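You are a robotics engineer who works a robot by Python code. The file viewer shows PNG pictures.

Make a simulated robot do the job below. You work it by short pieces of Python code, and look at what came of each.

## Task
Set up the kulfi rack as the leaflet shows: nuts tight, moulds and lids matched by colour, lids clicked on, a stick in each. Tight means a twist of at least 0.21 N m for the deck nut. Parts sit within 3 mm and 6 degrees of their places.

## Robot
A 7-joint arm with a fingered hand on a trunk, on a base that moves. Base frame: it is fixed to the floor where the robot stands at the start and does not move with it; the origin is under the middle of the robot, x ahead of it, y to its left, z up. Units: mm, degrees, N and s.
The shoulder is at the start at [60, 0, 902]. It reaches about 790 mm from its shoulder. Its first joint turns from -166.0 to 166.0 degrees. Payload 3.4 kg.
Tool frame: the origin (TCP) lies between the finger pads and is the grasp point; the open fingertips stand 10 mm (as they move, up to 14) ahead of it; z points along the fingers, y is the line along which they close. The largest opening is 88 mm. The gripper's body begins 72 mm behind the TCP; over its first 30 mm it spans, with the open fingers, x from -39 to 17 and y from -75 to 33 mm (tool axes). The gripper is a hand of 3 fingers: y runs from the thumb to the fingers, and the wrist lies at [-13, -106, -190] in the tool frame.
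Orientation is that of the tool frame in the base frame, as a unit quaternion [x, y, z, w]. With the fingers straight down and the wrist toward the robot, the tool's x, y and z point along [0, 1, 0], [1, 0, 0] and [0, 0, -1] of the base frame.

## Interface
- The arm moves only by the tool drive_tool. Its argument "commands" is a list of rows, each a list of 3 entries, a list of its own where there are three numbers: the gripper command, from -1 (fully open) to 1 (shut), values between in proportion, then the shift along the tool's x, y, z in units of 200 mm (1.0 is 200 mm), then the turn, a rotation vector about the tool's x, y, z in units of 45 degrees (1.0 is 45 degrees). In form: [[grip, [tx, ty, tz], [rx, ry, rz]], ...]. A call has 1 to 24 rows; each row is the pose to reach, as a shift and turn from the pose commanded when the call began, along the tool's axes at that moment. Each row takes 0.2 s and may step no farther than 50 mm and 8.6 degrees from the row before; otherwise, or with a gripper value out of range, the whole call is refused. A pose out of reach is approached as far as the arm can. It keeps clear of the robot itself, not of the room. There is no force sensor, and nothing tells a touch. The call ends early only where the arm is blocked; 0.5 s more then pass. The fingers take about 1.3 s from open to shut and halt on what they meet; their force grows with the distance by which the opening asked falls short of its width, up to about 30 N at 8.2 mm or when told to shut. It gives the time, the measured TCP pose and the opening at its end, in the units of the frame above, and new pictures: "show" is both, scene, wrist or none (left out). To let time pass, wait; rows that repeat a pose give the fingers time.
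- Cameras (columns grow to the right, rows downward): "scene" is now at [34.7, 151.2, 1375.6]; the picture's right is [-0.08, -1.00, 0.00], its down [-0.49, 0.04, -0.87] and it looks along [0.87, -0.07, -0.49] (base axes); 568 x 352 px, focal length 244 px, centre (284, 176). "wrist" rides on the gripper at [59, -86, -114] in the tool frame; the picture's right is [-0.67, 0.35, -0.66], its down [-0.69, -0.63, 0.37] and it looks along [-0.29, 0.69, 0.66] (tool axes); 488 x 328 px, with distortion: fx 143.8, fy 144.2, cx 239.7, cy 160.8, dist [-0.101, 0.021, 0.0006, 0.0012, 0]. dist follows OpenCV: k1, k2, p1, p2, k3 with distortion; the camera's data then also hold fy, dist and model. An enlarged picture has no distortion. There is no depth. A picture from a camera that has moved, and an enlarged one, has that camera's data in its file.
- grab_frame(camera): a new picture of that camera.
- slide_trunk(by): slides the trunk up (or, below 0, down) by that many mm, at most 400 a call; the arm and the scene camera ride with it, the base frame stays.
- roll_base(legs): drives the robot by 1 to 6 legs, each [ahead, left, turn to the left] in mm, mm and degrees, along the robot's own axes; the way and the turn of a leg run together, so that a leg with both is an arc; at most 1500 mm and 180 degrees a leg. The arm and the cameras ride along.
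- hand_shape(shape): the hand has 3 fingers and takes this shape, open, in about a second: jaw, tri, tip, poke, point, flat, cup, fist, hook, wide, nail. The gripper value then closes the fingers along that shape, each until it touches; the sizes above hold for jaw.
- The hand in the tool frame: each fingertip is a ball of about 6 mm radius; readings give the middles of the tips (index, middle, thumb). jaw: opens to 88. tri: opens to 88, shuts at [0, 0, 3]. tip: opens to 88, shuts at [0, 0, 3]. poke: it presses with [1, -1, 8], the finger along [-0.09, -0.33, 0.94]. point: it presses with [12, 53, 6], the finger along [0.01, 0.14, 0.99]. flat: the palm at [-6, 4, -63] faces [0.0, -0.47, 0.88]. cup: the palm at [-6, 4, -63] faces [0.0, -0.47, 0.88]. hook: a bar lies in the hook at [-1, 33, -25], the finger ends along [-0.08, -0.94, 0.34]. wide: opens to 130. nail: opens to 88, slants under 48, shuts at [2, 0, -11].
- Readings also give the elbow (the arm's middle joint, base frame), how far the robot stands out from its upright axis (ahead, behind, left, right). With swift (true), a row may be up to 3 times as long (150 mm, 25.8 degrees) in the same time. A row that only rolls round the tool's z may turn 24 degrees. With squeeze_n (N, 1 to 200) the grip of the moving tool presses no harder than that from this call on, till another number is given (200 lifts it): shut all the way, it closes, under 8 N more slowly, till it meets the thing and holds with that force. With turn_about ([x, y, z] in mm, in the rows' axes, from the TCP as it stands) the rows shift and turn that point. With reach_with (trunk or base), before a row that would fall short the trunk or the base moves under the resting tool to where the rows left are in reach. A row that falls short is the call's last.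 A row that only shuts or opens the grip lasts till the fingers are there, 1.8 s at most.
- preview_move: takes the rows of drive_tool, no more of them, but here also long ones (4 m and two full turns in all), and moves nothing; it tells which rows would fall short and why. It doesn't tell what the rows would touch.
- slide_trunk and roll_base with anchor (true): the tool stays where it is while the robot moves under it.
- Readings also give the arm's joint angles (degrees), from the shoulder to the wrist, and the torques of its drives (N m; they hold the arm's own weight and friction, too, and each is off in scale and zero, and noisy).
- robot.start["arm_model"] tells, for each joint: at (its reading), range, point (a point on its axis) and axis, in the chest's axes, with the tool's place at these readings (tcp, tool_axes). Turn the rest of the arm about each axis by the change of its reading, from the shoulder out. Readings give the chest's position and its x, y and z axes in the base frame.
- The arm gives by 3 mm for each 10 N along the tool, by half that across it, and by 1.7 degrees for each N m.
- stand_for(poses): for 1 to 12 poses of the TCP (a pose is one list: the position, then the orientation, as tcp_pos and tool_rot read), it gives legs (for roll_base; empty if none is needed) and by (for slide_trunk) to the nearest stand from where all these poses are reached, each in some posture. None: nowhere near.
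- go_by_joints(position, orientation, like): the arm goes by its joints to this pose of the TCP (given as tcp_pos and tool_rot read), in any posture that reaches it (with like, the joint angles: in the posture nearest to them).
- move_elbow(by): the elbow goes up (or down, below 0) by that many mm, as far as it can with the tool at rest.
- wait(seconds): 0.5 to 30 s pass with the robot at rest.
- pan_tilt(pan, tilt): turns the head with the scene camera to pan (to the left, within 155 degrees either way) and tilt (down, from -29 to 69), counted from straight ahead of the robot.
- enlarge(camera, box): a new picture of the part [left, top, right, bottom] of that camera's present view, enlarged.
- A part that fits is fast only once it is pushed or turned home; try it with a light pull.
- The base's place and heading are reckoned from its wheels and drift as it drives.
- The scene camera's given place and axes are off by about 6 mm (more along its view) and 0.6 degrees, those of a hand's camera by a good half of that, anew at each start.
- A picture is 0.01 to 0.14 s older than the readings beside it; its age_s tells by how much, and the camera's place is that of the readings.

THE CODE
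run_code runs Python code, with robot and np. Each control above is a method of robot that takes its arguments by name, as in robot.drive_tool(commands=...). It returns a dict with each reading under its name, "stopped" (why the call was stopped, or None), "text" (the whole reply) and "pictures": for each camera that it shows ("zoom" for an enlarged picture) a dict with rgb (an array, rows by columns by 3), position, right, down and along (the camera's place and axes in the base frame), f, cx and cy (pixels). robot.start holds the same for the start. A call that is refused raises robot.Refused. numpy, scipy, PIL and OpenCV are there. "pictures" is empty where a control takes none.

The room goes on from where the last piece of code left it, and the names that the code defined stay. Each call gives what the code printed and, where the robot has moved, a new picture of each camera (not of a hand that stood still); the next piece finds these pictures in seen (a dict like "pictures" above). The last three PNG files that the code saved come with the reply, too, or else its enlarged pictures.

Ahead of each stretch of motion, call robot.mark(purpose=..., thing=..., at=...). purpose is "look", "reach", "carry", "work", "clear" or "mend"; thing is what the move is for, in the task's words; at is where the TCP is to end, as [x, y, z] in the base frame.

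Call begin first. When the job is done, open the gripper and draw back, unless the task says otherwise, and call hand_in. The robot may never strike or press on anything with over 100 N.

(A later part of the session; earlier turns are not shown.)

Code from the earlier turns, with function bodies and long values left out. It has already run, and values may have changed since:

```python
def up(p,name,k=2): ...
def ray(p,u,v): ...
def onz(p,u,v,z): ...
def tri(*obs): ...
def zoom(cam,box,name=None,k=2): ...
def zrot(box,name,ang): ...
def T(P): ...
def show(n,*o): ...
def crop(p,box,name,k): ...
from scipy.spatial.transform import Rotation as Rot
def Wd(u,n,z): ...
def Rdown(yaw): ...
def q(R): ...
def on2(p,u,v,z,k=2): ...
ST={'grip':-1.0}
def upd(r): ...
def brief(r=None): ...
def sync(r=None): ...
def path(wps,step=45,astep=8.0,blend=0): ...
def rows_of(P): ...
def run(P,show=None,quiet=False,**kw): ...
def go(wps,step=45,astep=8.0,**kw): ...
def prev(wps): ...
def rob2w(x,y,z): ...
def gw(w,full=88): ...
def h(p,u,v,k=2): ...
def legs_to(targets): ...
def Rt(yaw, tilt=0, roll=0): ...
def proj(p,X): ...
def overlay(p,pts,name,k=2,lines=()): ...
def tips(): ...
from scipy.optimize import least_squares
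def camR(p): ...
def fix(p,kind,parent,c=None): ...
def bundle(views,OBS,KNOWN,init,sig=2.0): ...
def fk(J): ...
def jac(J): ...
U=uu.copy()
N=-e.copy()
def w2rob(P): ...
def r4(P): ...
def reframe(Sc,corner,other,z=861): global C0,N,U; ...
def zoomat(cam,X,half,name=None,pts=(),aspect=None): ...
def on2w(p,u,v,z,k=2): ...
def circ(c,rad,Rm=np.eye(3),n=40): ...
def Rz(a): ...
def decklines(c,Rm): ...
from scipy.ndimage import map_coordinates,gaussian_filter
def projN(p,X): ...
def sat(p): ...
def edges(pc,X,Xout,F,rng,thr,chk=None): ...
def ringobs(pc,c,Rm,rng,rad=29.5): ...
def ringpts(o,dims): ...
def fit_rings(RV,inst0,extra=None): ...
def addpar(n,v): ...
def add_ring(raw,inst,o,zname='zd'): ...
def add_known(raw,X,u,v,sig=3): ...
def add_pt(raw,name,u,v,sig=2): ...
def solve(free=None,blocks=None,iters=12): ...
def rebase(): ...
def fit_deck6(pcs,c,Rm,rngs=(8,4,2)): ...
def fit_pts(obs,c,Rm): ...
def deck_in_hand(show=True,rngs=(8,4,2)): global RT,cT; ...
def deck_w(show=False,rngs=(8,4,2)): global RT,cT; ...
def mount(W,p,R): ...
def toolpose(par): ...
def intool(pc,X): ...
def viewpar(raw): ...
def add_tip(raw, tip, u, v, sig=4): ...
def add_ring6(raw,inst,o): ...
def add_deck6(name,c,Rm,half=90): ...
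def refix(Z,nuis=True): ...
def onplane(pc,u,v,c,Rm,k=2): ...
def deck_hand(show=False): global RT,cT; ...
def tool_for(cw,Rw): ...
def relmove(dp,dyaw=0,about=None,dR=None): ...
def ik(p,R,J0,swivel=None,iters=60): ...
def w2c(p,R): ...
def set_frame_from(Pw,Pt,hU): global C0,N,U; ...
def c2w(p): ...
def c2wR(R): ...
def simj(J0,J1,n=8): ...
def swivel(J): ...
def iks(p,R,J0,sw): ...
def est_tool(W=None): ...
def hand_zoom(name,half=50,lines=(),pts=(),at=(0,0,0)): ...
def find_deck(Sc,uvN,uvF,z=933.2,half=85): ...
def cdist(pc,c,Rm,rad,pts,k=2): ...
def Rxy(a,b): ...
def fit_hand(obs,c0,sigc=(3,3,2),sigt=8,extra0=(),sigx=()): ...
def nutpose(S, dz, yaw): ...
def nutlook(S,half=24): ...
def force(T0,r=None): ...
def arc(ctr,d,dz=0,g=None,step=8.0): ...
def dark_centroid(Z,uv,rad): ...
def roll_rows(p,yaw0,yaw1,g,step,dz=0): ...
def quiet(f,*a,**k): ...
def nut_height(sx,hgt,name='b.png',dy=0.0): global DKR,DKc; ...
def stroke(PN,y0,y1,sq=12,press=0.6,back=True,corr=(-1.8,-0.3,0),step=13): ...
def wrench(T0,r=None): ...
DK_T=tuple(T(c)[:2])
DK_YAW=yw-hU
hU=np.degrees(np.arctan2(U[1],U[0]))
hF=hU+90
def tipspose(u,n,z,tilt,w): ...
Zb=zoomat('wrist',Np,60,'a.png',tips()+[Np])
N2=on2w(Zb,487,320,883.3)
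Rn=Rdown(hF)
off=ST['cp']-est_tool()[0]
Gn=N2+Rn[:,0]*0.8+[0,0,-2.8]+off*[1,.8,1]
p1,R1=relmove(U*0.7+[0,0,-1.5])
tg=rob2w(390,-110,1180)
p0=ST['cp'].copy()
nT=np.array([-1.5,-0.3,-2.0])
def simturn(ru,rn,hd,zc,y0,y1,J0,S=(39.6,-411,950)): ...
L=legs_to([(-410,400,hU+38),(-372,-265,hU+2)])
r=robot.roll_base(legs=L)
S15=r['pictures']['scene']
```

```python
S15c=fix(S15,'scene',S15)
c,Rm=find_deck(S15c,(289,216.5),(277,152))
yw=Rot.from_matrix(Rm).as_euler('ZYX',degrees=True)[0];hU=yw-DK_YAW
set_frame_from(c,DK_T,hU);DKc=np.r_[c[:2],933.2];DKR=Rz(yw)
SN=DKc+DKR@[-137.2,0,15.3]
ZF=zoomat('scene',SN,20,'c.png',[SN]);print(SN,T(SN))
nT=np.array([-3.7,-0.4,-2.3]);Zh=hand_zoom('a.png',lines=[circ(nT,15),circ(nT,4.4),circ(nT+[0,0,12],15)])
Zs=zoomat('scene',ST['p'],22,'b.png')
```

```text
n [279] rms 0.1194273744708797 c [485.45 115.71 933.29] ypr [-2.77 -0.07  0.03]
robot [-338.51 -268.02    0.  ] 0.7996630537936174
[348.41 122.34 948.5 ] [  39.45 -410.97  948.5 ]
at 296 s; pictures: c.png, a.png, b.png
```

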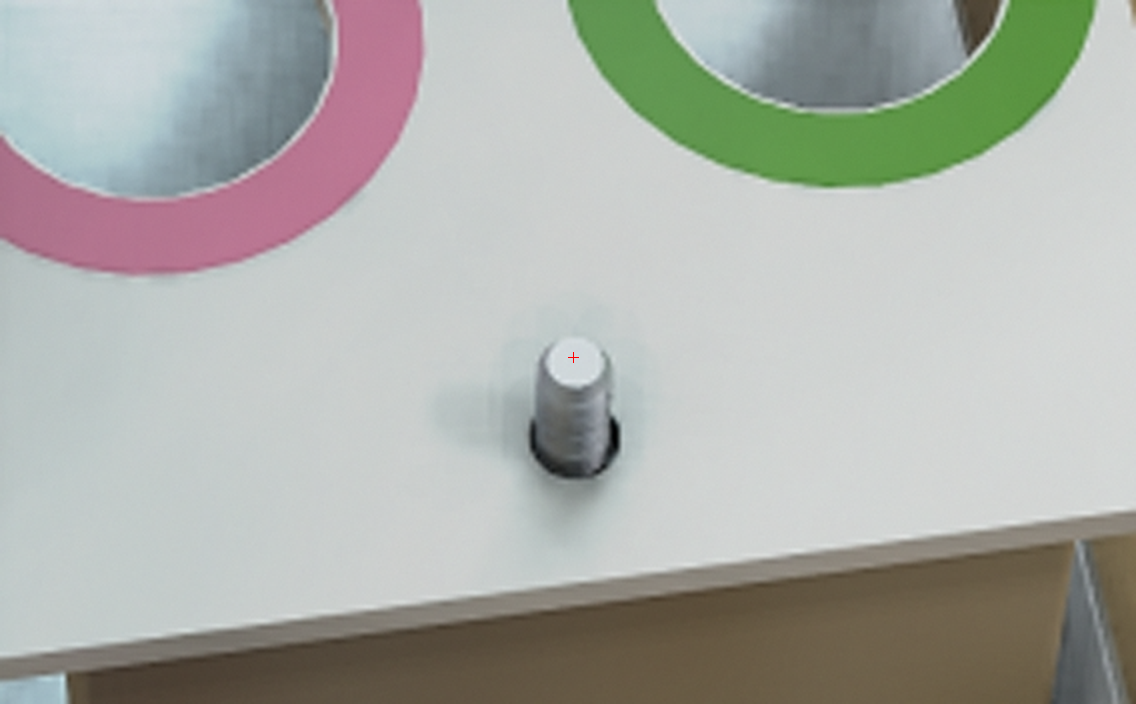

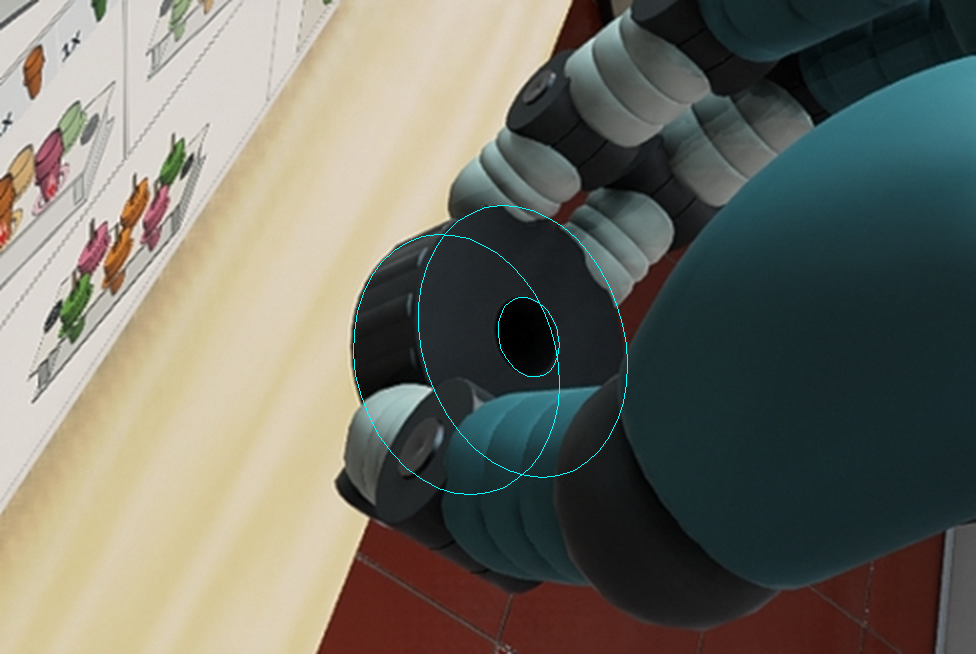

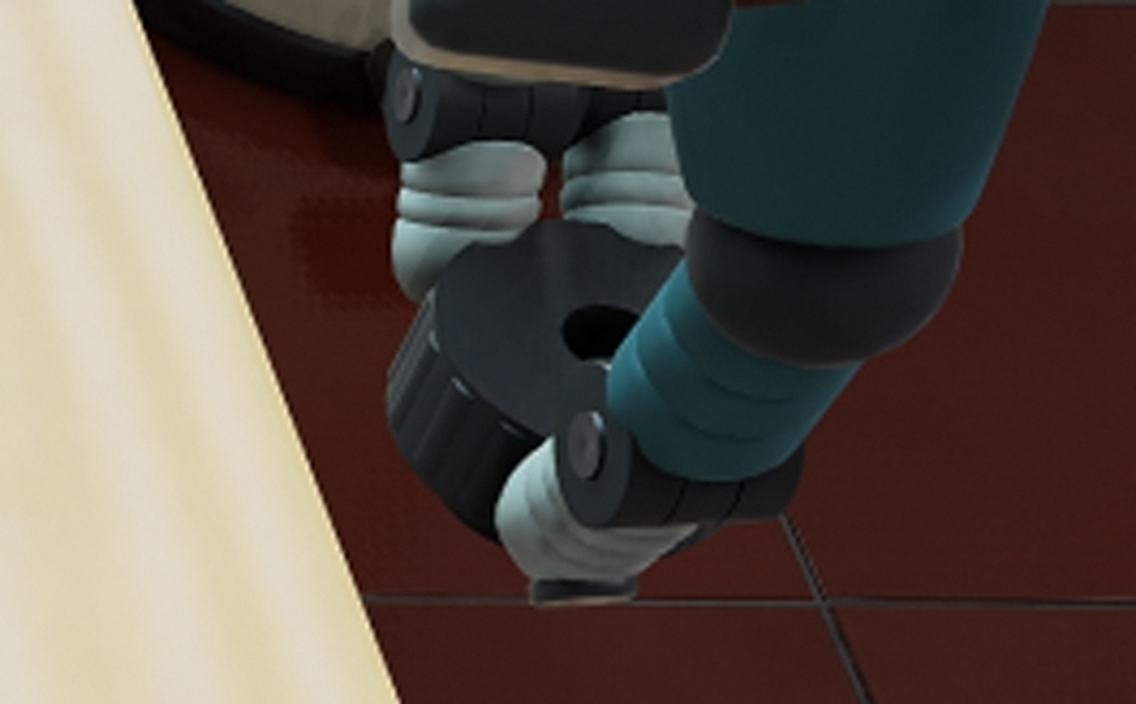

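```python
x=fit_hand([(Zh,4.35,0,[(498,328),(558,346),(522,298),(536,375)]),(Zh,15,0,[(420,335),(423,290),(430,378),(565,228),(620,310)]),(Zh,15,12,[(353,345),(364,288),(361,392),(356,315)]),
 (Zs,15,0,[(437,305),(446,350),(470,388),(520,420),(555,221),(600,224),(680,246)]),(Zs,15,12,[(388,405),(399,450),(445,508),(490,540)]),(Zs,4.35,0,[(563,330),(605,305),(580,355)])],nT)
nT=x[:3];SN=on2w(ZF,575,362,948.5);print(SN)
simturn(-338,-268,1,947,55,-120,ST['r']['joint angles'])
p1,R1=nutpose(SN,222,50)
prev([(p1,R1)])
```

```text
c [-3.62 -0.34 -2.38] tilt [0.09 0.08] scene off [-0.4   0.23 -0.28] ex [] sd [0.39 0.59 0.84 0.96 0.94] rms 0.7082170214751602
[347.78 122.28 948.5 ]
   55.0 [-84. -35. -57. 124. -16.  44. -22.] 0.0 el [-260. -131. 1170.]
   35.0 [-67. -29. -41. 128. -20.  38.   2.] 0.0 el [-294. -165. 1188.]
   10.0 [-50. -23. -19. 129. -31.  41.  39.] 0.0 el [-314. -204. 1199.]
   -15.0 [-43. -17.  -6. 125. -39.  54.  71.] 0.0 el [-305. -236. 1206.]
   -40.0 [-41.  -8.  -1. 117. -40.  70.  95.] 0.0 el [-278. -267. 1210.]
   -65.0 [-41.   2.   0. 106. -35.  85. 114.] 0.0 el [-244. -298. 1206.]
   -90.0 [-40.  12.  -2.  95. -28.  98. 131.] 0.0 el [-212. -323. 1196.]
   -115.0 [-38.  19.  -5.  85. -17. 108. 148.] 0.0 el [-184. -340. 1182.]
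every row is in reach
fingertips at the last pose, as now bent (base frame): [[353.0, 137.0, 1168.0], [364.0, 128.0, 1168.0], [331.0, 114.0, 1168.0]]
at 296 s; pictures: scene, wrist
```

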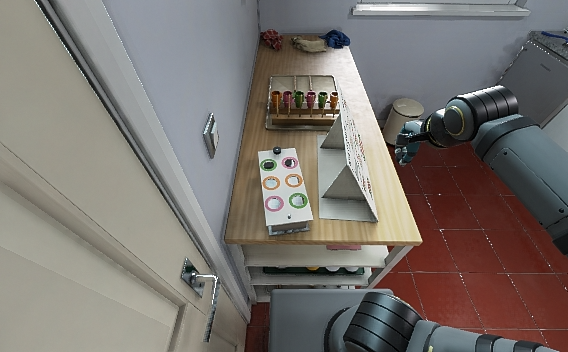

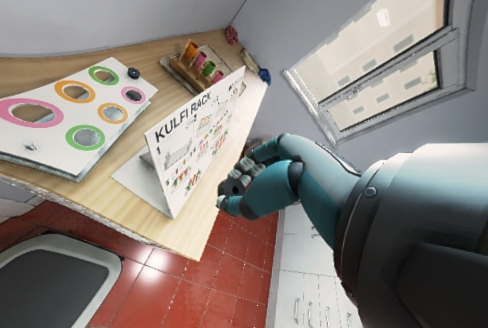

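```python
robot.mark(purpose='carry',thing='deck nut',at=nutpose(SN,15,50)[0].tolist())
r=go([(p1,R1)]);print(T(r['elbow']))
sync(robot.slide_trunk(by=-170));brief()
r=go([(*nutpose(SN,38,50),None,8)]);print(T(r['elbow']))
Zh,Zs=nutlook(SN,30)
```

```text
t 298.4 tcp [345.4, 124.7, 1172.2] tab [  36.02 -412.66 1172.2 ] w 20.3 stop None J [-91.5, -42.3, -52.8, 117.2, -30.3, 54.6, -3.8]
["joints allow a turn about the tool's z of: [160.0, -110.0]"]
[-245.89 -112.17 1328.4 ]
t 300.9 tcp [345.2, 125.3, 1003.3] tab [  35.7  -413.21 1003.3 ] w 20.4 stop None J [-91.6, -42.4, -52.7, 117.1, -30.3, 54.7, -3.7]
t 302.8 tcp [345.4, 125.5, 986.3] tab [  35.86 -413.45  986.3 ] w 20.4 stop None J [-90.6, -42.4, -53.9, 120.3, -30.8, 51.2, -3.6]
["joints allow a turn about the tool's z of: [170.0, -120.0]"]
[-248.83 -105.73 1155.7 ]
nut [348.31 121.99 987.3 ] [347.36 122.43 988.67] [347.76 122.26 986.5 ]
at 303 s; pictures: scene, wrist, a.png, b.png
```

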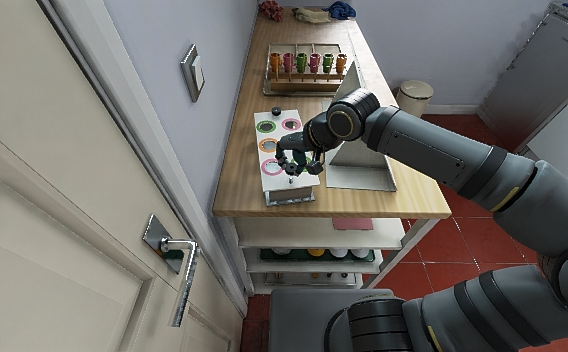

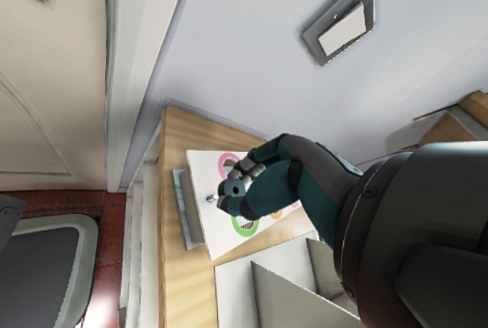

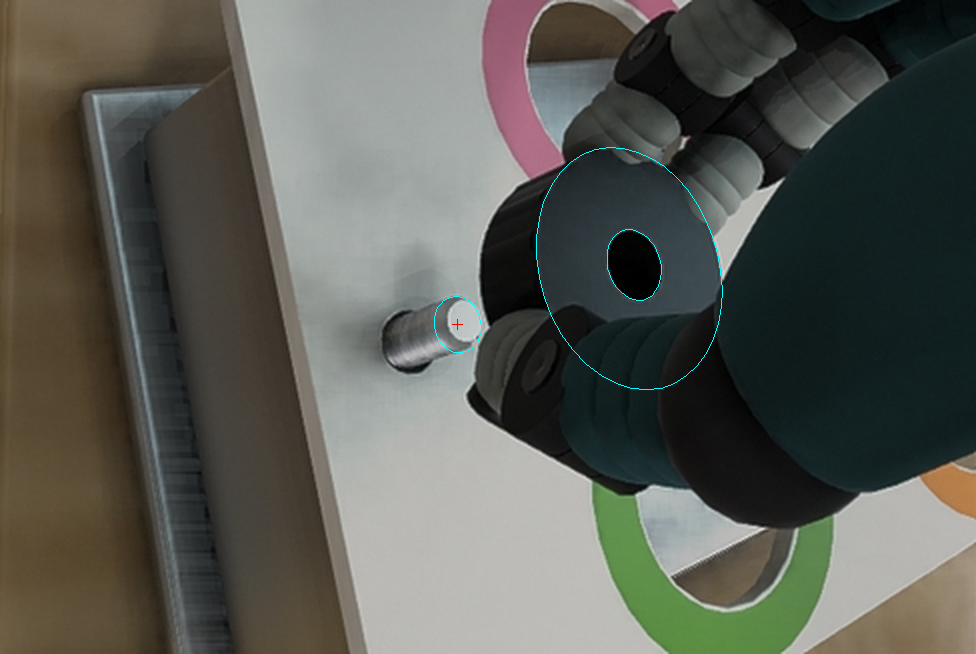

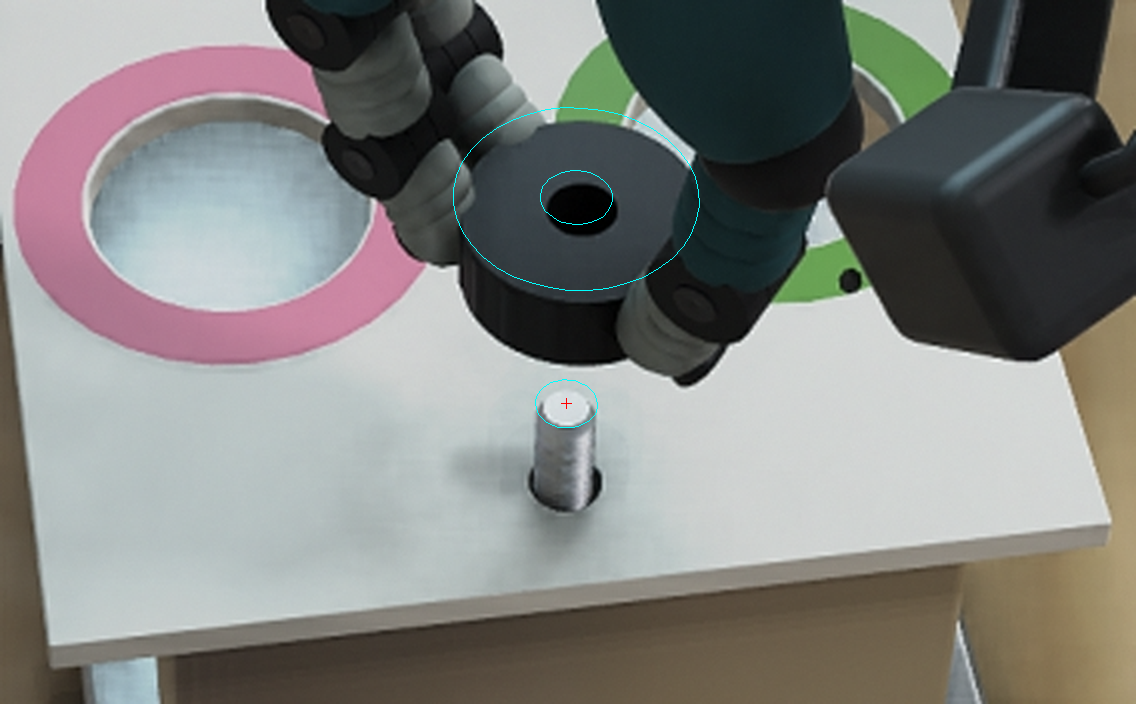

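```python
p,R=toolpose(Zh['raw'][2]);nw=p+R@nT
Zw=zoomat('wrist',DKc,170);cw,Rw=fit_deck6([Zw],DKc,DKR)
for zs in (948.5,cw[2]+15.3):
    print('wrist',on2w(Zh,463,321,zs)-nw)
for zn in (987,988): print('scene',on2w(Zs,566,407,948.5)-on2w(Zs,582,210,zn))
print(tri(h(Zh,463,321),h(Zs,566,407)),tri(h(Zh,634,264),h(Zs,582,210)))
```

```text
n [64] rms 0.1322914119621256 c [486.17 116.5  933.4 ] ypr [-2.63 -0.1   0.2 ]
wrist [  0.46   0.59 -38.8 ]
wrist [  0.32   0.59 -38.6 ]
scene [  0.84   0.77 -38.5 ]
scene [  1.72   0.54 -39.5 ]
(array([349.02, 122.4 , 947.18]), [0.6, 0.6]) (array([344.9 , 122.16, 989.85]), [0.7, 0.7])
at 303 s; pictures: 509_zoom.png
```

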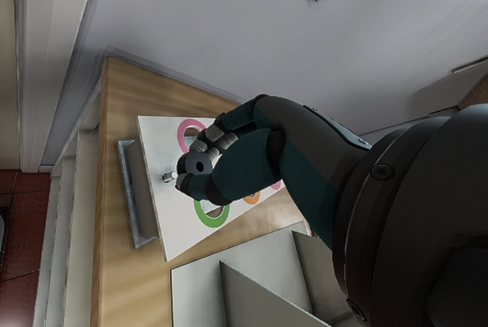

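```python
robot.mark(purpose='work',thing='deck nut',at=(ST['p']-[0,0,32]).tolist())
p1,R1=relmove([0.7,0.6,-19]);go([(p1,R1,None,10)],quiet=True);T1=np.array(ST['r']['joint torques'])
for dz in (7.5,5.5,1.5):
    p1,R1=relmove([0,0,-dz]);r=go([(p1,R1,None,3)],quiet=True);F=force(T1);print(ST['cp'][2]+2.4,r['tcp_pos'],F)
    if F[2]<-2.2: break
Zh,Zs=nutlook(SN,30)
```

```text
960.0245696008456 [347.9, 125.3, 959.2] [-0.61 -0.3   0.64]
954.5245696008456 [346.3, 126.5, 952.7] [-0.89 -2.05 -0.75]
953.0245696008456 [346.4, 126.4, 952.5] [ 0.84 -1.27 -2.74]
nut [348.39 121.98 953.88] [348.36 123.34 954.88] [348.46 122.87 953.  ]
at 306 s; pictures: scene, wrist, a.png, b.png
```

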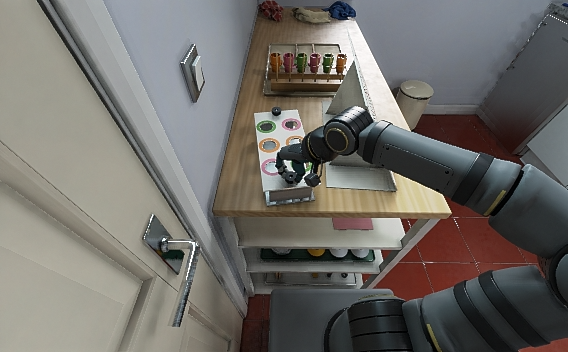

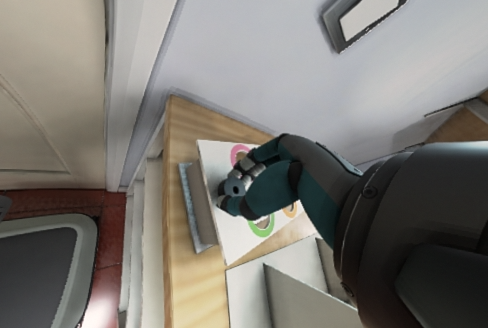

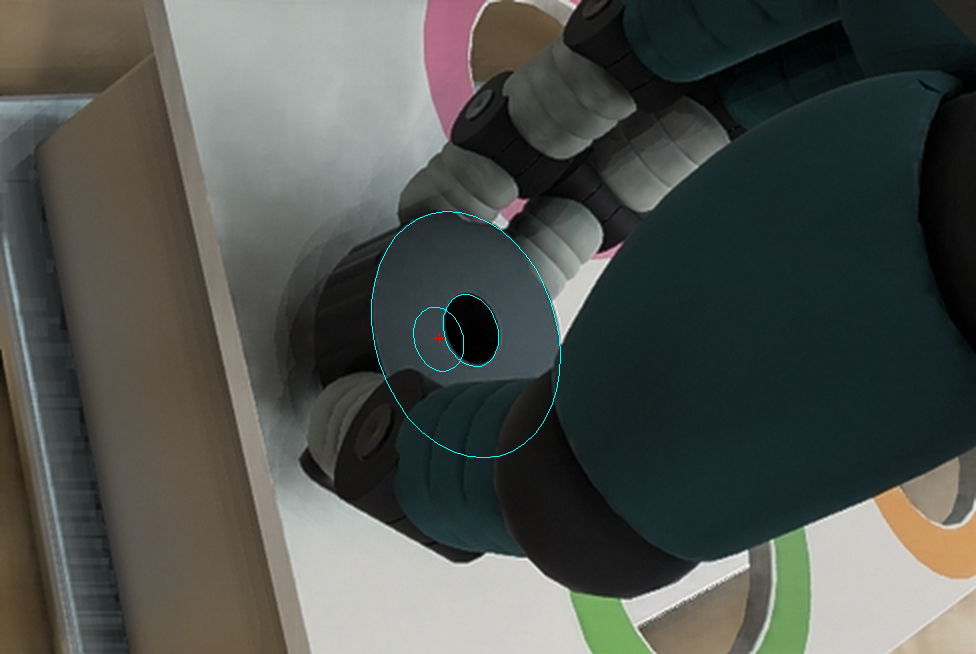

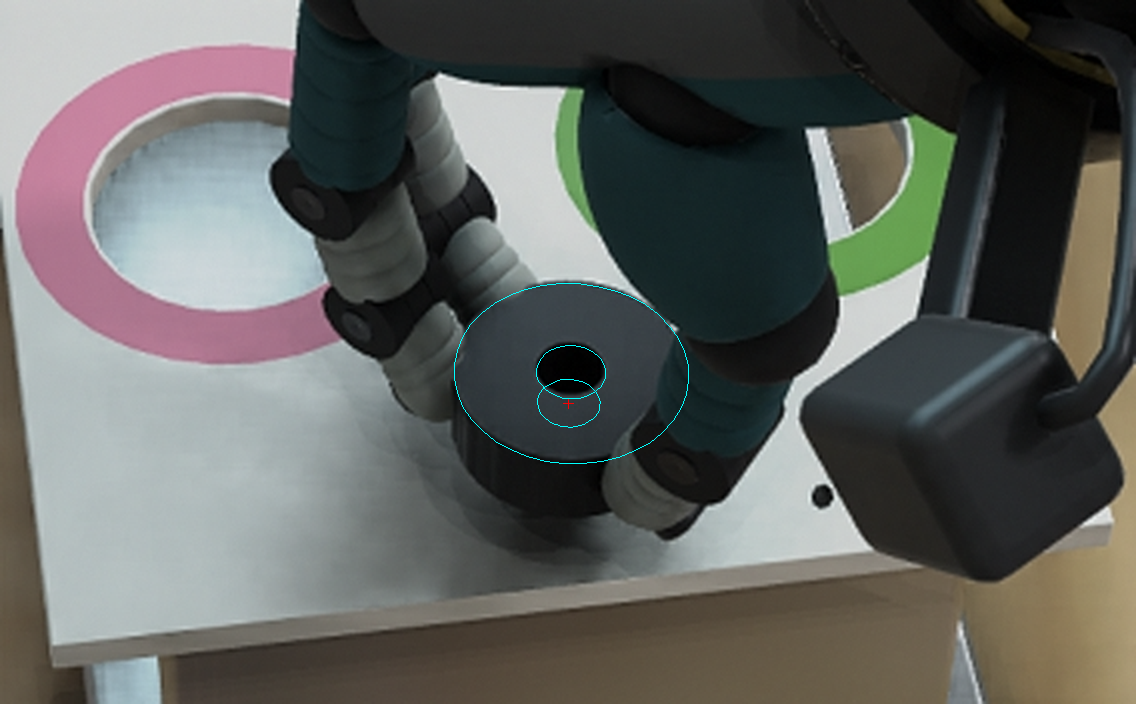

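```python
AX=ST['cp']+ST['cR']@nT
r=run(arc(AX,-100,-0.3),squeeze_n=12);print(r['joint torques'],T(r['elbow']),ST['p']-ST['cp'])
if T(r['elbow'])[1]>-450:
    r=run(arc(AX,-65,-0.3));print(r['joint torques'],T(r['elbow']),ST['p']-ST['cp'],T(ST['p']+ST['R']@[-13,-106,-190]))
```

```text
t 308.7 tcp [353.6, 123.5, 951.4] tab [  44.29 -413.17  951.4 ] w 19.7 stop None J [-55.1, -2.8, -13.8, 111.9, -39.1, 75.8, 103.8]
["joints allow a turn about the tool's z of: [90.0, -240.0]"]
[-0.05, -3.36, 0.45, -4.12, 0.01, 0.36, 0.0] [-261.08 -281.74 1208.1 ] [ 1.77 -0.79  1.08]
t 310.9 tcp [352.8, 119.5, 952.1] tab [  44.33 -409.09  952.1 ] w 20.1 stop None J [-52.2, 21.3, -23.9, 84.0, -13.5, 106.6, 143.0]
["joints allow a turn about the tool's z of: [30.0, -300.0]"]
[-0.63, -6.18, -0.16, -4.23, 0.26, 0.17, -0.03] [-189.85 -359.86 1179.6 ] [ 1.62 -0.94  2.08] [  77.04 -511.77 1141.55]
at 311 s; pictures: scene, wrist
```

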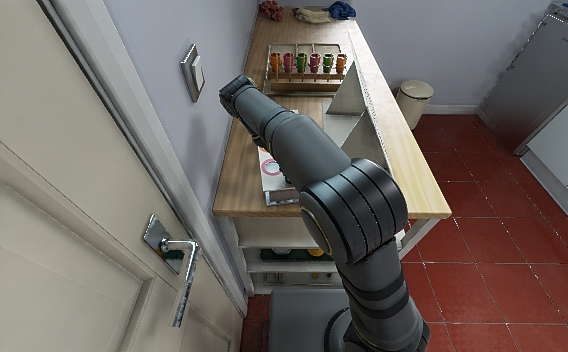

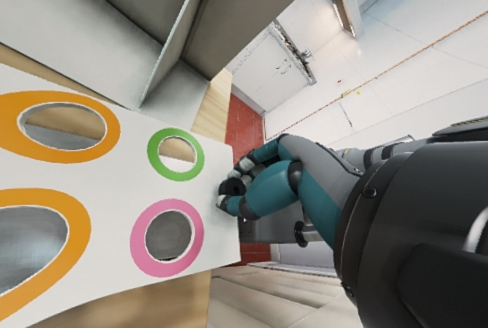

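```python
def nut_height2(sx,hgt,name='b.png',dy=0.0):
    global DKc,DKR
    Zd=zoomat('scene',DKc,110);c,Rm=quiet(fit_deck6,[Zd],DKc,DKR)
    yw=Rot.from_matrix(Rm).as_euler('ZYX',degrees=True)[0];DKc=np.r_[c[:2]+(c-Zd['position'])[:2]/(c-Zd['position'])[2]*(933.2-c[2]),933.2];DKR=Rz(yw)
    S=DKc+DKR@[sx,dy,0];Z=zoomat('scene',S+[0,0,hgt],30)
    g=gaussian_filter(Z['rgb'].astype(float).mean(2),.7);X0=S+[0,0,hgt]
    def fitc(X0):
        an=np.radians(np.linspace(110,205,21))+np.arctan2(*(X0-Z['position'])[1::-1]);d=np.column_stack([np.cos(an),np.sin(an),0*an])
        idx,pts,n=edges(Z,X0+15*d,X0+16*d,g,8,6)
        v=X0-Z['position'];lat=np.array([-v[1],v[0],0])/np.linalg.norm(v[:2])
        f=lambda x:np.r_[((projN(Z,X0+[0,0,x[0]]+lat*x[1]+15*d[idx])-pts)*n).sum(1),x[1]*.3]
        s=least_squares(f,[0,0],loss='soft_l1',f_scale=.3);return X0+[0,0,s.x[0]]+lat*s.x[1],len(idx)
    X,n=fitc(X0);X,n=fitc(X)
    if name: overlay(Z,[X],name,lines=[circ(X,15)])
    print('nut over deck %.2f'%(X[2]-S[2]),n,'xy',X[:2],'deck',DKc[:2],round(yw,2));return X[2]-S[2],X
PN=np.r_[SN[:2]+[0.3,0.3],954.5-3.0-1.2]
run([(ST['cp'],ST['cR'],gw(44)),(PN,Rdown(hU-109),gw(44))]+roll_rows(PN,-109,52,gw(44),16),quiet=True);print(ST['p']-PN)
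hg,X=nut_height2(-137.6,21.3)
for i in range(2):
    PN=np.r_[X[:2]+[0.2,0.3],X[2]-3.0-1.2]
    stroke(PN,52,-115,corr=(-1.4,0.7,-0.4));hg,X=nut_height2(-137.6,hg-.6)
```

```text
[-0.98 -0.68  0.4 ]
nut over deck 22.47 20 xy [347.36 122.34] deck [484.8  115.71] -2.75
 w 20.6 tq [0.25, -7.06, -1.04, -4.08, -0.36, 1.08, 0.07] err [0.11 0.33 0.18] [347.3 124.2 951.2] t 319.9
nut over deck 21.91 20 xy [347.41 122.33] deck [484.84 115.72] -2.73
 w 21.3 tq [-0.34, -6.88, -0.52, -4.23, -0.09, 0.84, -0.06] err [-0.25 -0.04  0.54] [348.  123.6 951.2] t 328.6
nut over deck 21.38 21 xy [347.17 122.45] deck [484.61 115.82] -2.75
at 332 s; pictures: scene, wrist, b.png
```

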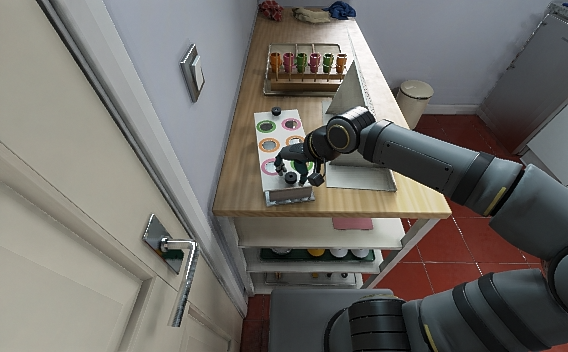

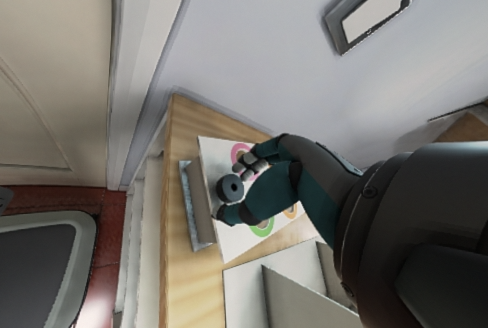

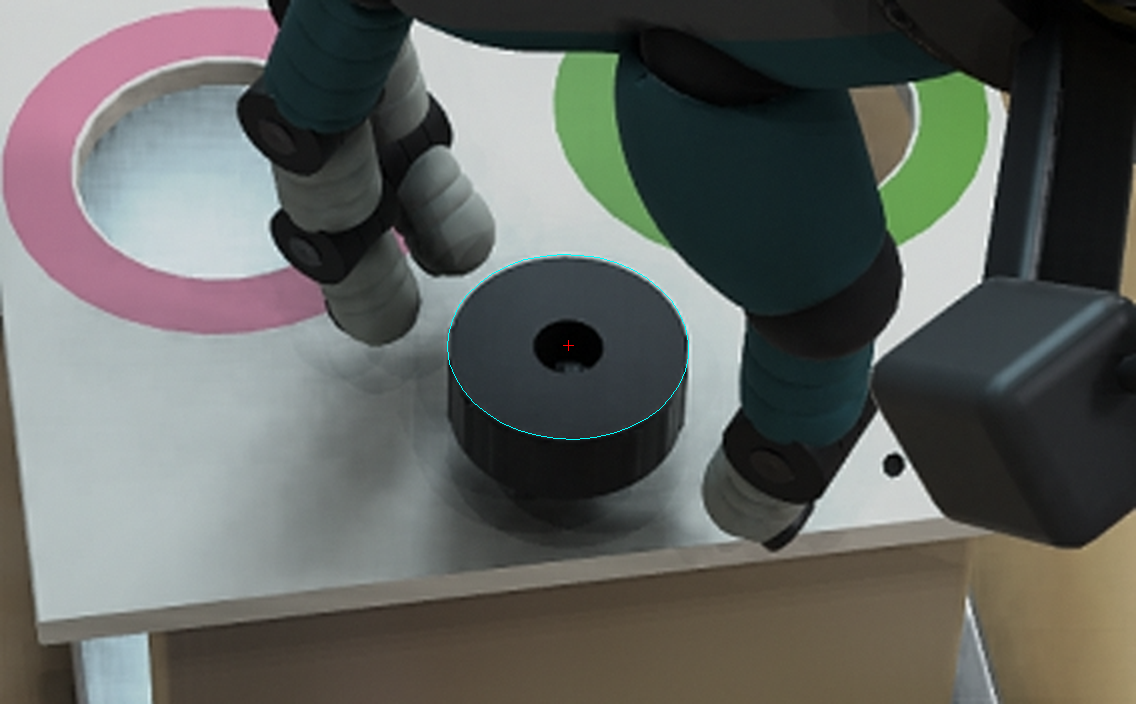

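```python
for i in range(6):
    if hg<18.85: break
    PN=np.r_[X[:2]+[0.5,0.3],X[2]-3.0-1.0]
    stroke(PN,52,-115,corr=(-1.4,0.2,-0.4));hg,X=nut_height2(-137.6,hg-.55)
```

```text
w 21.1 tq [-1.26, -7.85, 0.81, -3.25, 0.7, 1.32, -0.16] err [-0.15  0.29  0.29] [349.2 121.8 949.3] t 336.8
nut over deck 20.89 19 xy [347.11 122.51] deck [484.54 115.9 ] -2.73
 w 21.7 tq [-0.21, -7.31, -0.24, -4.51, -0.15, 0.9, 0.03] err [0.04 0.11 0.18] [346.8 123.4 949.7] t 345.3
nut over deck 20.30 20 xy [347.1  122.39] deck [484.55 115.82] -2.74
 w 21.4 tq [-1.39, -7.02, 0.91, -3.73, 0.69, 1.39, -0.1] err [-0.22  0.43  0.4 ] [348.6 121.5 949.5] t 353.5
nut over deck 19.73 20 xy [347.15 122.4 ] deck [484.61 115.83] -2.77
 w 22.8 tq [-1.6, -7.11, 1.04, -3.96, 0.77, 1.23, -0.13] err [-0.18  0.54  0.4 ] [348.7 121.  946.8] t 361.9
nut over deck 19.16 21 xy [347.16 122.51] deck [484.61 115.92] -2.74
 w 21.2 tq [-0.01, -6.71, -0.29, -3.87, -0.02, 0.74, 0.01] err [-0.18  0.54  0.03] [347.4 123.1 947.3] t 370.6
nut over deck 18.53 21 xy [347.12 122.5 ] deck [484.55 115.87] -2.74
at 374 s; pictures: scene, wrist, b.png
```

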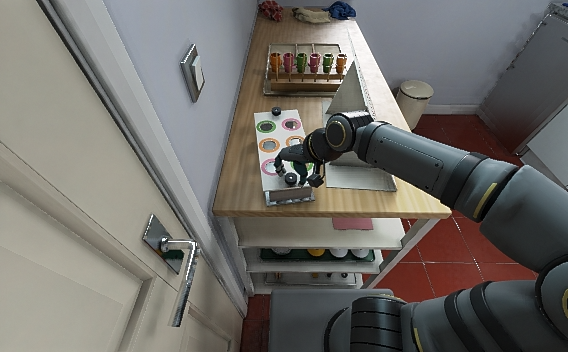

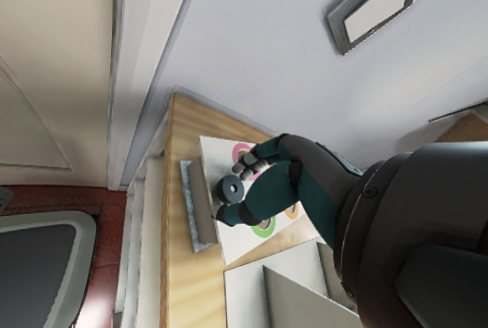

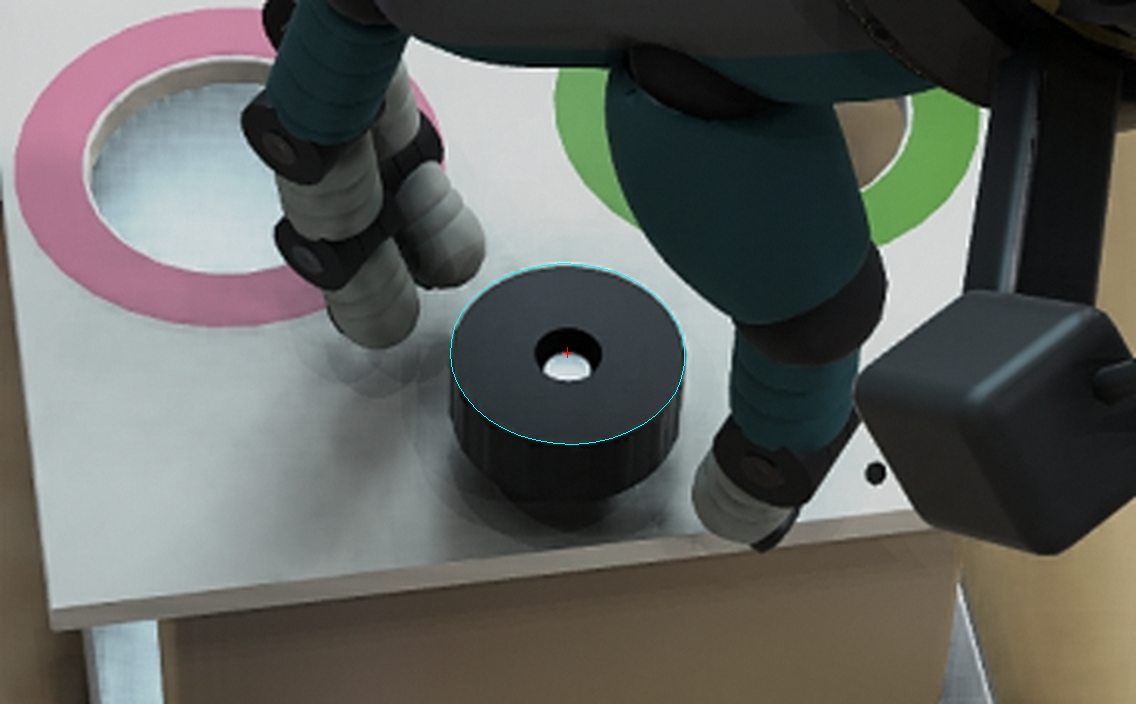

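```python
PN=np.r_[X[:2]+[0.5,0.3],X[2]-3.0-1.0]
stroke(PN,52,-115,corr=(-1.4,0.2,-0.4));hg,X=nut_height2(-137.6,hg-.4)
Zh=zoomat('wrist',X,55);overlay(Zh,tips()+[X],'a.png',lines=[circ(X,15),circ(X,4.4)]);print(intool(Zh,X),ST['r']['joint torques'])
```

```text
w 19.9 tq [-1.26, -7.62, 0.99, -3.41, 0.77, 1.23, -0.1] err [-0.11  0.4   0.18] [348.4 122.4 946.7] t 378.8
nut over deck 18.09 21 xy [347.08 122.38] deck [484.55 115.85] -2.77
[-1.24 -1.36 -4.27] [-0.79, 0.05, 2.59, -5.62, 0.05, -0.46, 0.01]
at 383 s; pictures: scene, wrist, b.png, a.png
```

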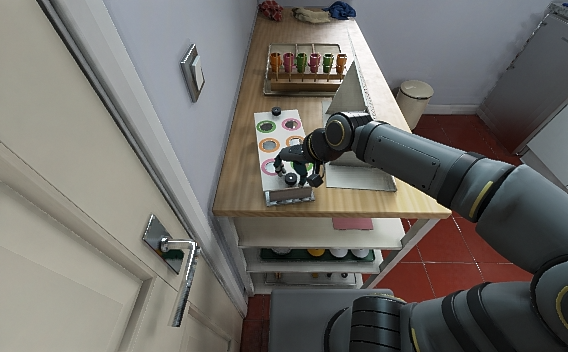

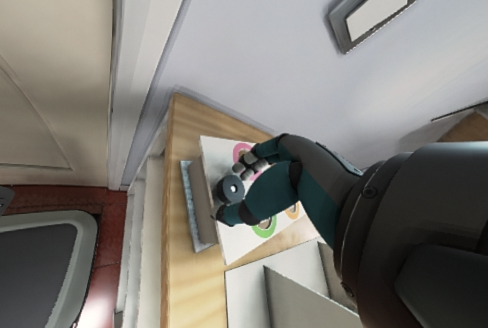

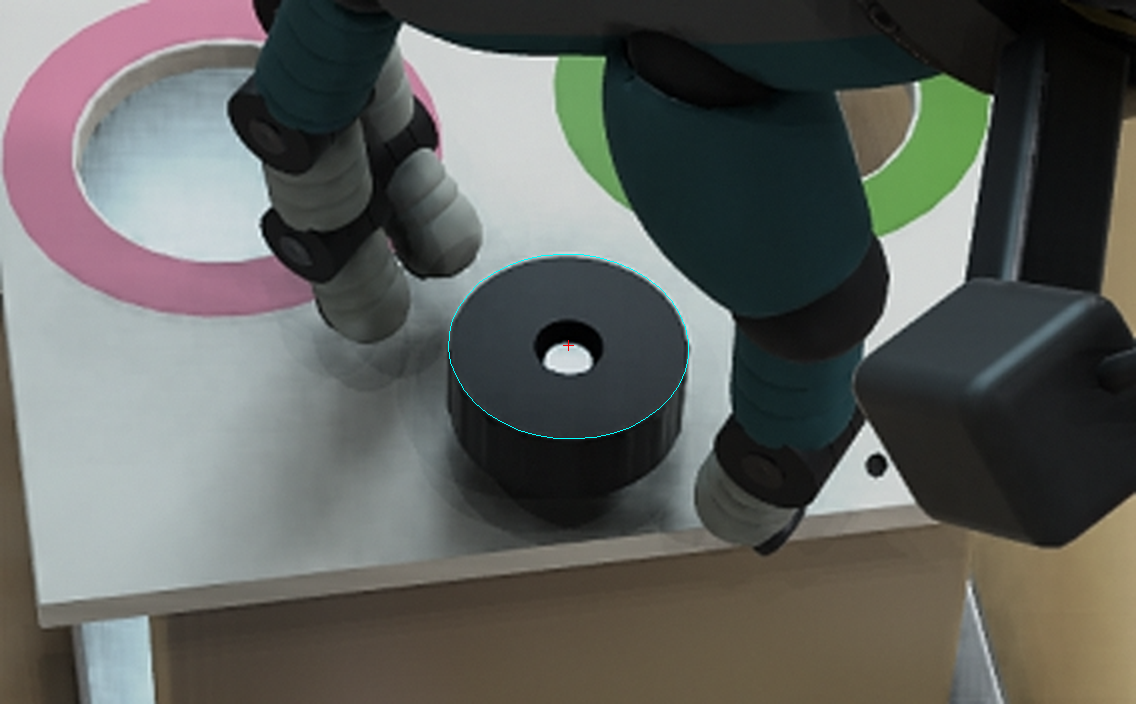

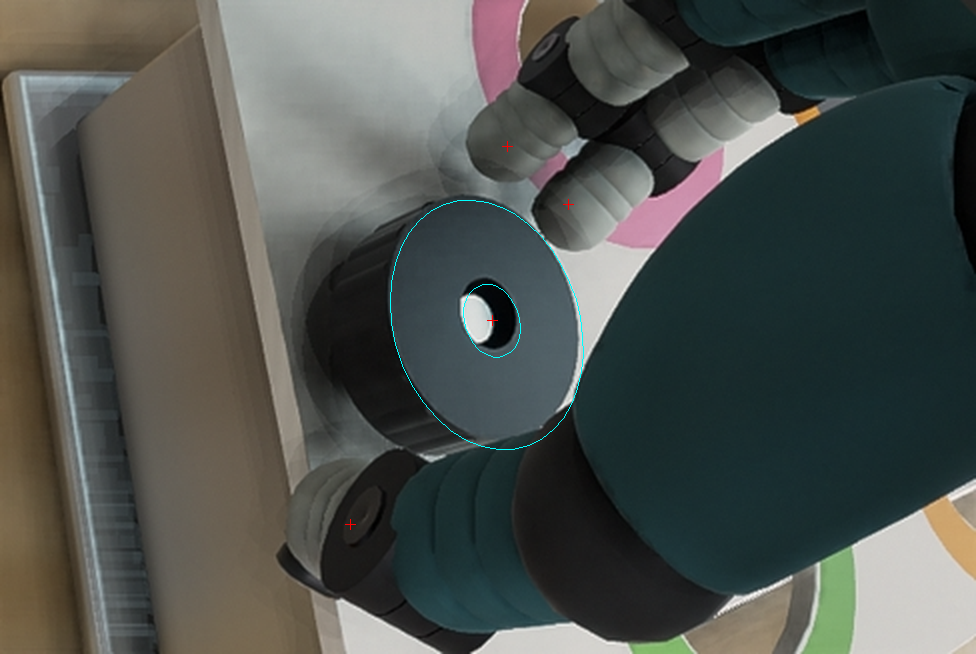

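```python
PN=ST['cp'].copy();T0=np.array(ST['r']['joint torques']);e00=Rot.from_matrix(ST['cR'].T@ST['R']).as_rotvec(degrees=True)[2];print(e00)
r=go([(None,None,1.0)],squeeze_n=24,quiet=True);print(r['grip_width'],r['fingertips'],wrench(T0))
yv=52;w=np.zeros(6)
for i in range(9):
    yv-=(9 if w[5]>-.12 else 5)
    r=go([(PN,Rdown(hU+yv),1.0)],astep=4.6,quiet=True);err=Rot.from_matrix(ST['cR'].T@ST['R']).as_rotvec(degrees=True)
    w=wrench(T0);print(yv,r['grip_width'],r['fingertips'],r['joint torques'][4:],w,err[2])
    if w[5]<-.33 or r['fingertips'][2][0]<-3.8 or r['grip_width']<15: break
```

```text
0.25489453096744924
20.4 [[6.2, 16.0, 2.7], [-8.7, 17.0, 3.8], [0.1, -16.9, 2.0]] [-1.32 -2.1   3.54  0.01  0.01  0.01]
43 19.9 [[5.9, 16.8, 3.2], [-10.1, 16.0, 3.0], [-1.1, -16.6, 1.9]] [-0.07, -0.52, 0.04] [-0.84 -2.31  3.53  0.01 -0.01 -0.08] 0.021976170631075112
34 18.6 [[7.2, 16.2, 2.8], [-8.0, 16.0, 3.4], [-1.6, -16.5, 2.1]] [-0.22, -0.75, 0.12] [ 1.02 -2.37  2.56  0.03 -0.03 -0.21] 0.025362031757406093
29 18.6 [[7.2, 16.2, 2.8], [-8.4, 14.5, 3.2], [-1.1, -17.0, 2.0]] [-0.13, -0.43, 0.13] [-1.65 -3.29  4.47  0.05 -0.04 -0.2 ] -0.20574481459913144
24 18.9 [[3.8, 16.7, 3.6], [-9.9, 14.4, 3.0], [1.7, -17.5, 1.7]] [0.23, -0.72, 0.22] [-2.03 -0.09  4.6   0.04 -0.05 -0.2 ] 0.021131653944958067
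19 18.9 [[3.1, 16.9, 3.1], [-8.5, 15.0, 3.0], [-0.2, -16.4, 2.3]] [0.03, -0.23, 0.25] [-2.53 -2.18  3.73  0.04 -0.04 -0.33] -0.3415635942858062
at 390 s; pictures: scene, wrist
```

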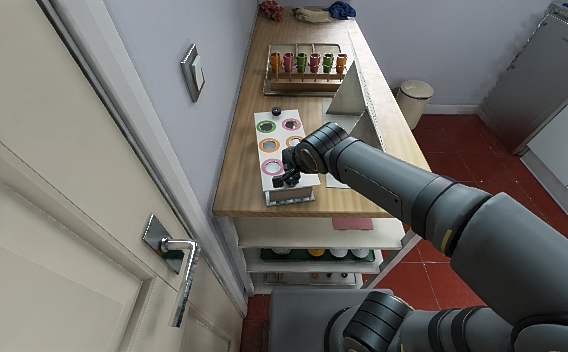

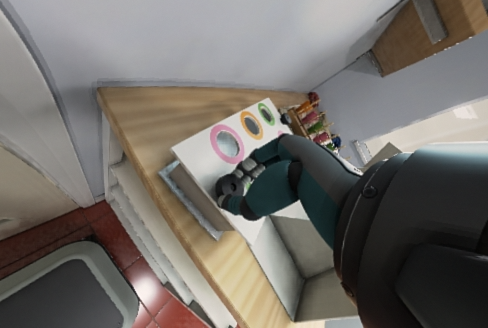

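```python
for i in range(2):
    yv-=4
    r=go([(PN,Rdown(hU+yv),1.0)],astep=4.6,quiet=True);err=Rot.from_matrix(ST['cR'].T@ST['R']).as_rotvec(degrees=True)
    w=wrench(T0);print(yv,r['grip_width'],r['fingertips'],r['joint torques'][4:],w,err[2])
    if w[5]<-.39 or abs(r['fingertips'][2][0])>3.3 or r['grip_width']<15: break
Tt=np.array(r['joint torques']);e0=err[2]
robot.mark(purpose='clear',thing='deck nut',at=(PN+[0,0,40]).tolist())
r=go([(None,None,gw(46))],quiet=True);err=Rot.from_matrix(ST['cR'].T@ST['R']).as_rotvec(degrees=True)
print(r['joint torques'],'released twist',wrench(Tt),err[2]-e0)
Zh=zoomat('wrist',X,60,'a.png')
```

```text
15 18.9 [[3.1, 16.9, 3.1], [-8.5, 15.0, 3.0], [-0.4, -16.9, 2.0]] [-0.07, -0.36, 0.21] [-1.44 -2.24  3.84  0.05 -0.03 -0.27] -0.2858027949851357
11 18.8 [[3.1, 16.9, 3.1], [-8.5, 15.0, 3.0], [-2.1, -16.9, 2.0]] [-0.1, -0.42, 0.26] [-1.84 -2.28  5.03  0.07 -0.07 -0.32] 0.010730429441960171
[-0.54, -1.91, 0.54, -5.63, -0.27, -0.35, 0.03] released twist [ 1.8  -0.49 -2.97  0.    0.03  0.26] 0.3241382200254176
at 393 s; pictures: scene, wrist, a.png
```

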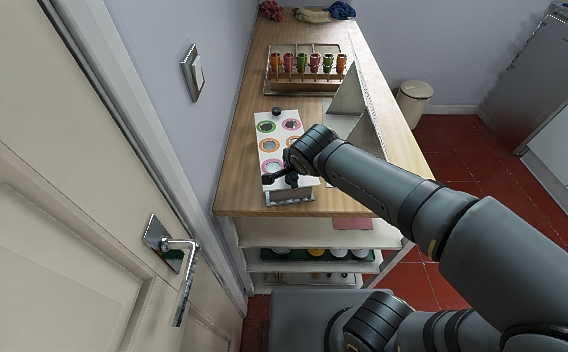

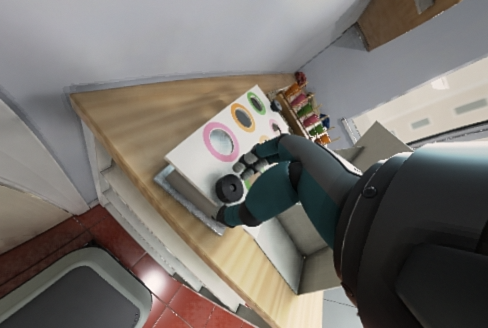

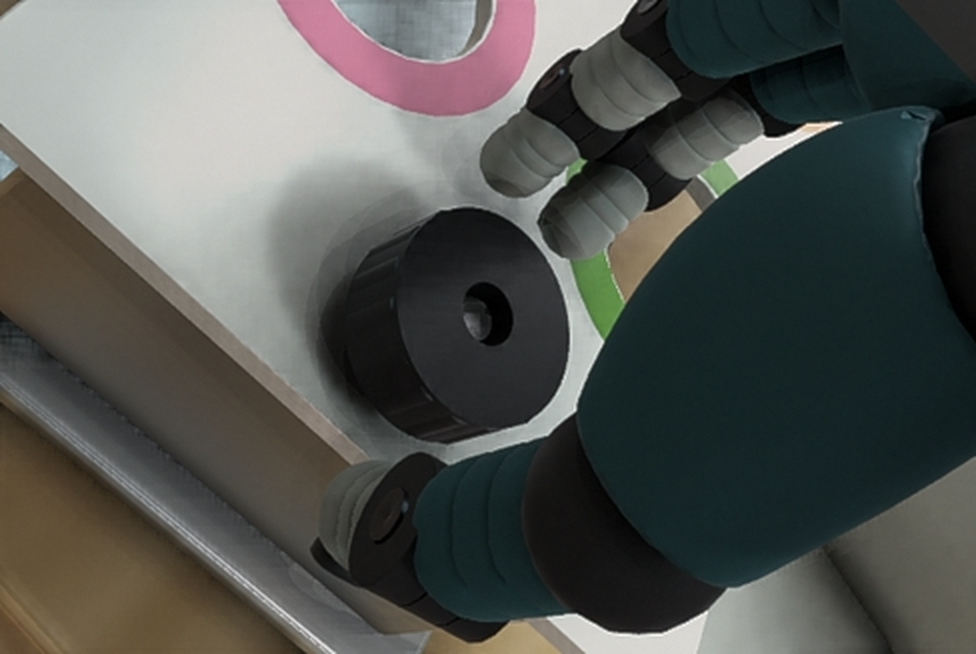

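```python
robot.mark(purpose='work',thing='deck nut',at=PN.tolist())
print(intool(Zh,X))
T0=np.array(ST['r']['joint torques']);e00=Rot.from_matrix(ST['cR'].T@ST['R']).as_rotvec(degrees=True)[2];print(e00)
Zb4=zoomat('scene',X,20,'a.png')
r=go([(None,None,1.0)],squeeze_n=200,quiet=True);print(r['grip_width'],r['fingertips'],wrench(T0))
for d in (10,6,5,5,5):
    yv-=d
    r=go([(PN,Rdown(hU+yv),1.0)],astep=5.1,quiet=True);err=Rot.from_matrix(ST['cR'].T@ST['R']).as_rotvec(degrees=True)
    w=wrench(T0);print(yv,r['grip_width'],r['fingertips'],r['joint torques'][4:],w,err[2])
    if w[5]<-.40 or abs(r['fingertips'][2][0])>3.8 or r['grip_width']<15: break
Tt=np.array(r['joint torques']);e0=err[2]
robot.mark(purpose='clear',thing='deck nut',at=(PN+[0,0,40]).tolist())
r=go([(None,None,gw(46))],quiet=True);err=Rot.from_matrix(ST['cR'].T@ST['R']).as_rotvec(degrees=True)
print(r['joint torques'],'released twist',wrench(Tt),err[2]-e0)
Zb5=zoomat('scene',X,20,'b.png')
```

```text
[-0.16 -0.59 -3.44]
0.33486864946737777
16.8 [[5.5, 16.0, 4.4], [-10.8, 14.5, 2.5], [-1.1, -17.8, 2.9]] [-1.75  0.3   0.55 -0.01 -0.04 -0.07]
1 17.0 [[6.4, 14.8, 3.9], [-10.8, 14.5, 2.5], [-3.4, -16.7, 2.4]] [-0.29, 0.63, 0.03] [-3.55 -3.13  0.5  -0.01  0.   -0.17] -0.33747926785962684
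-5 17.1 [[5.7, 15.3, 3.4], [-10.8, 14.5, 2.5], [-4.7, -17.2, 1.4]] [-0.32, 0.75, 0.11] [-3.76 -3.46  1.57 -0.03  0.01 -0.29] -0.5394565472926433
[-0.41, -2.28, 0.44, -5.82, -0.37, -0.29, -0.01] released twist [ 3.43  2.82 -0.65  0.03 -0.01  0.33] 0.7332268791856643
at 397 s; pictures: scene, wrist, a.png, b.png
```

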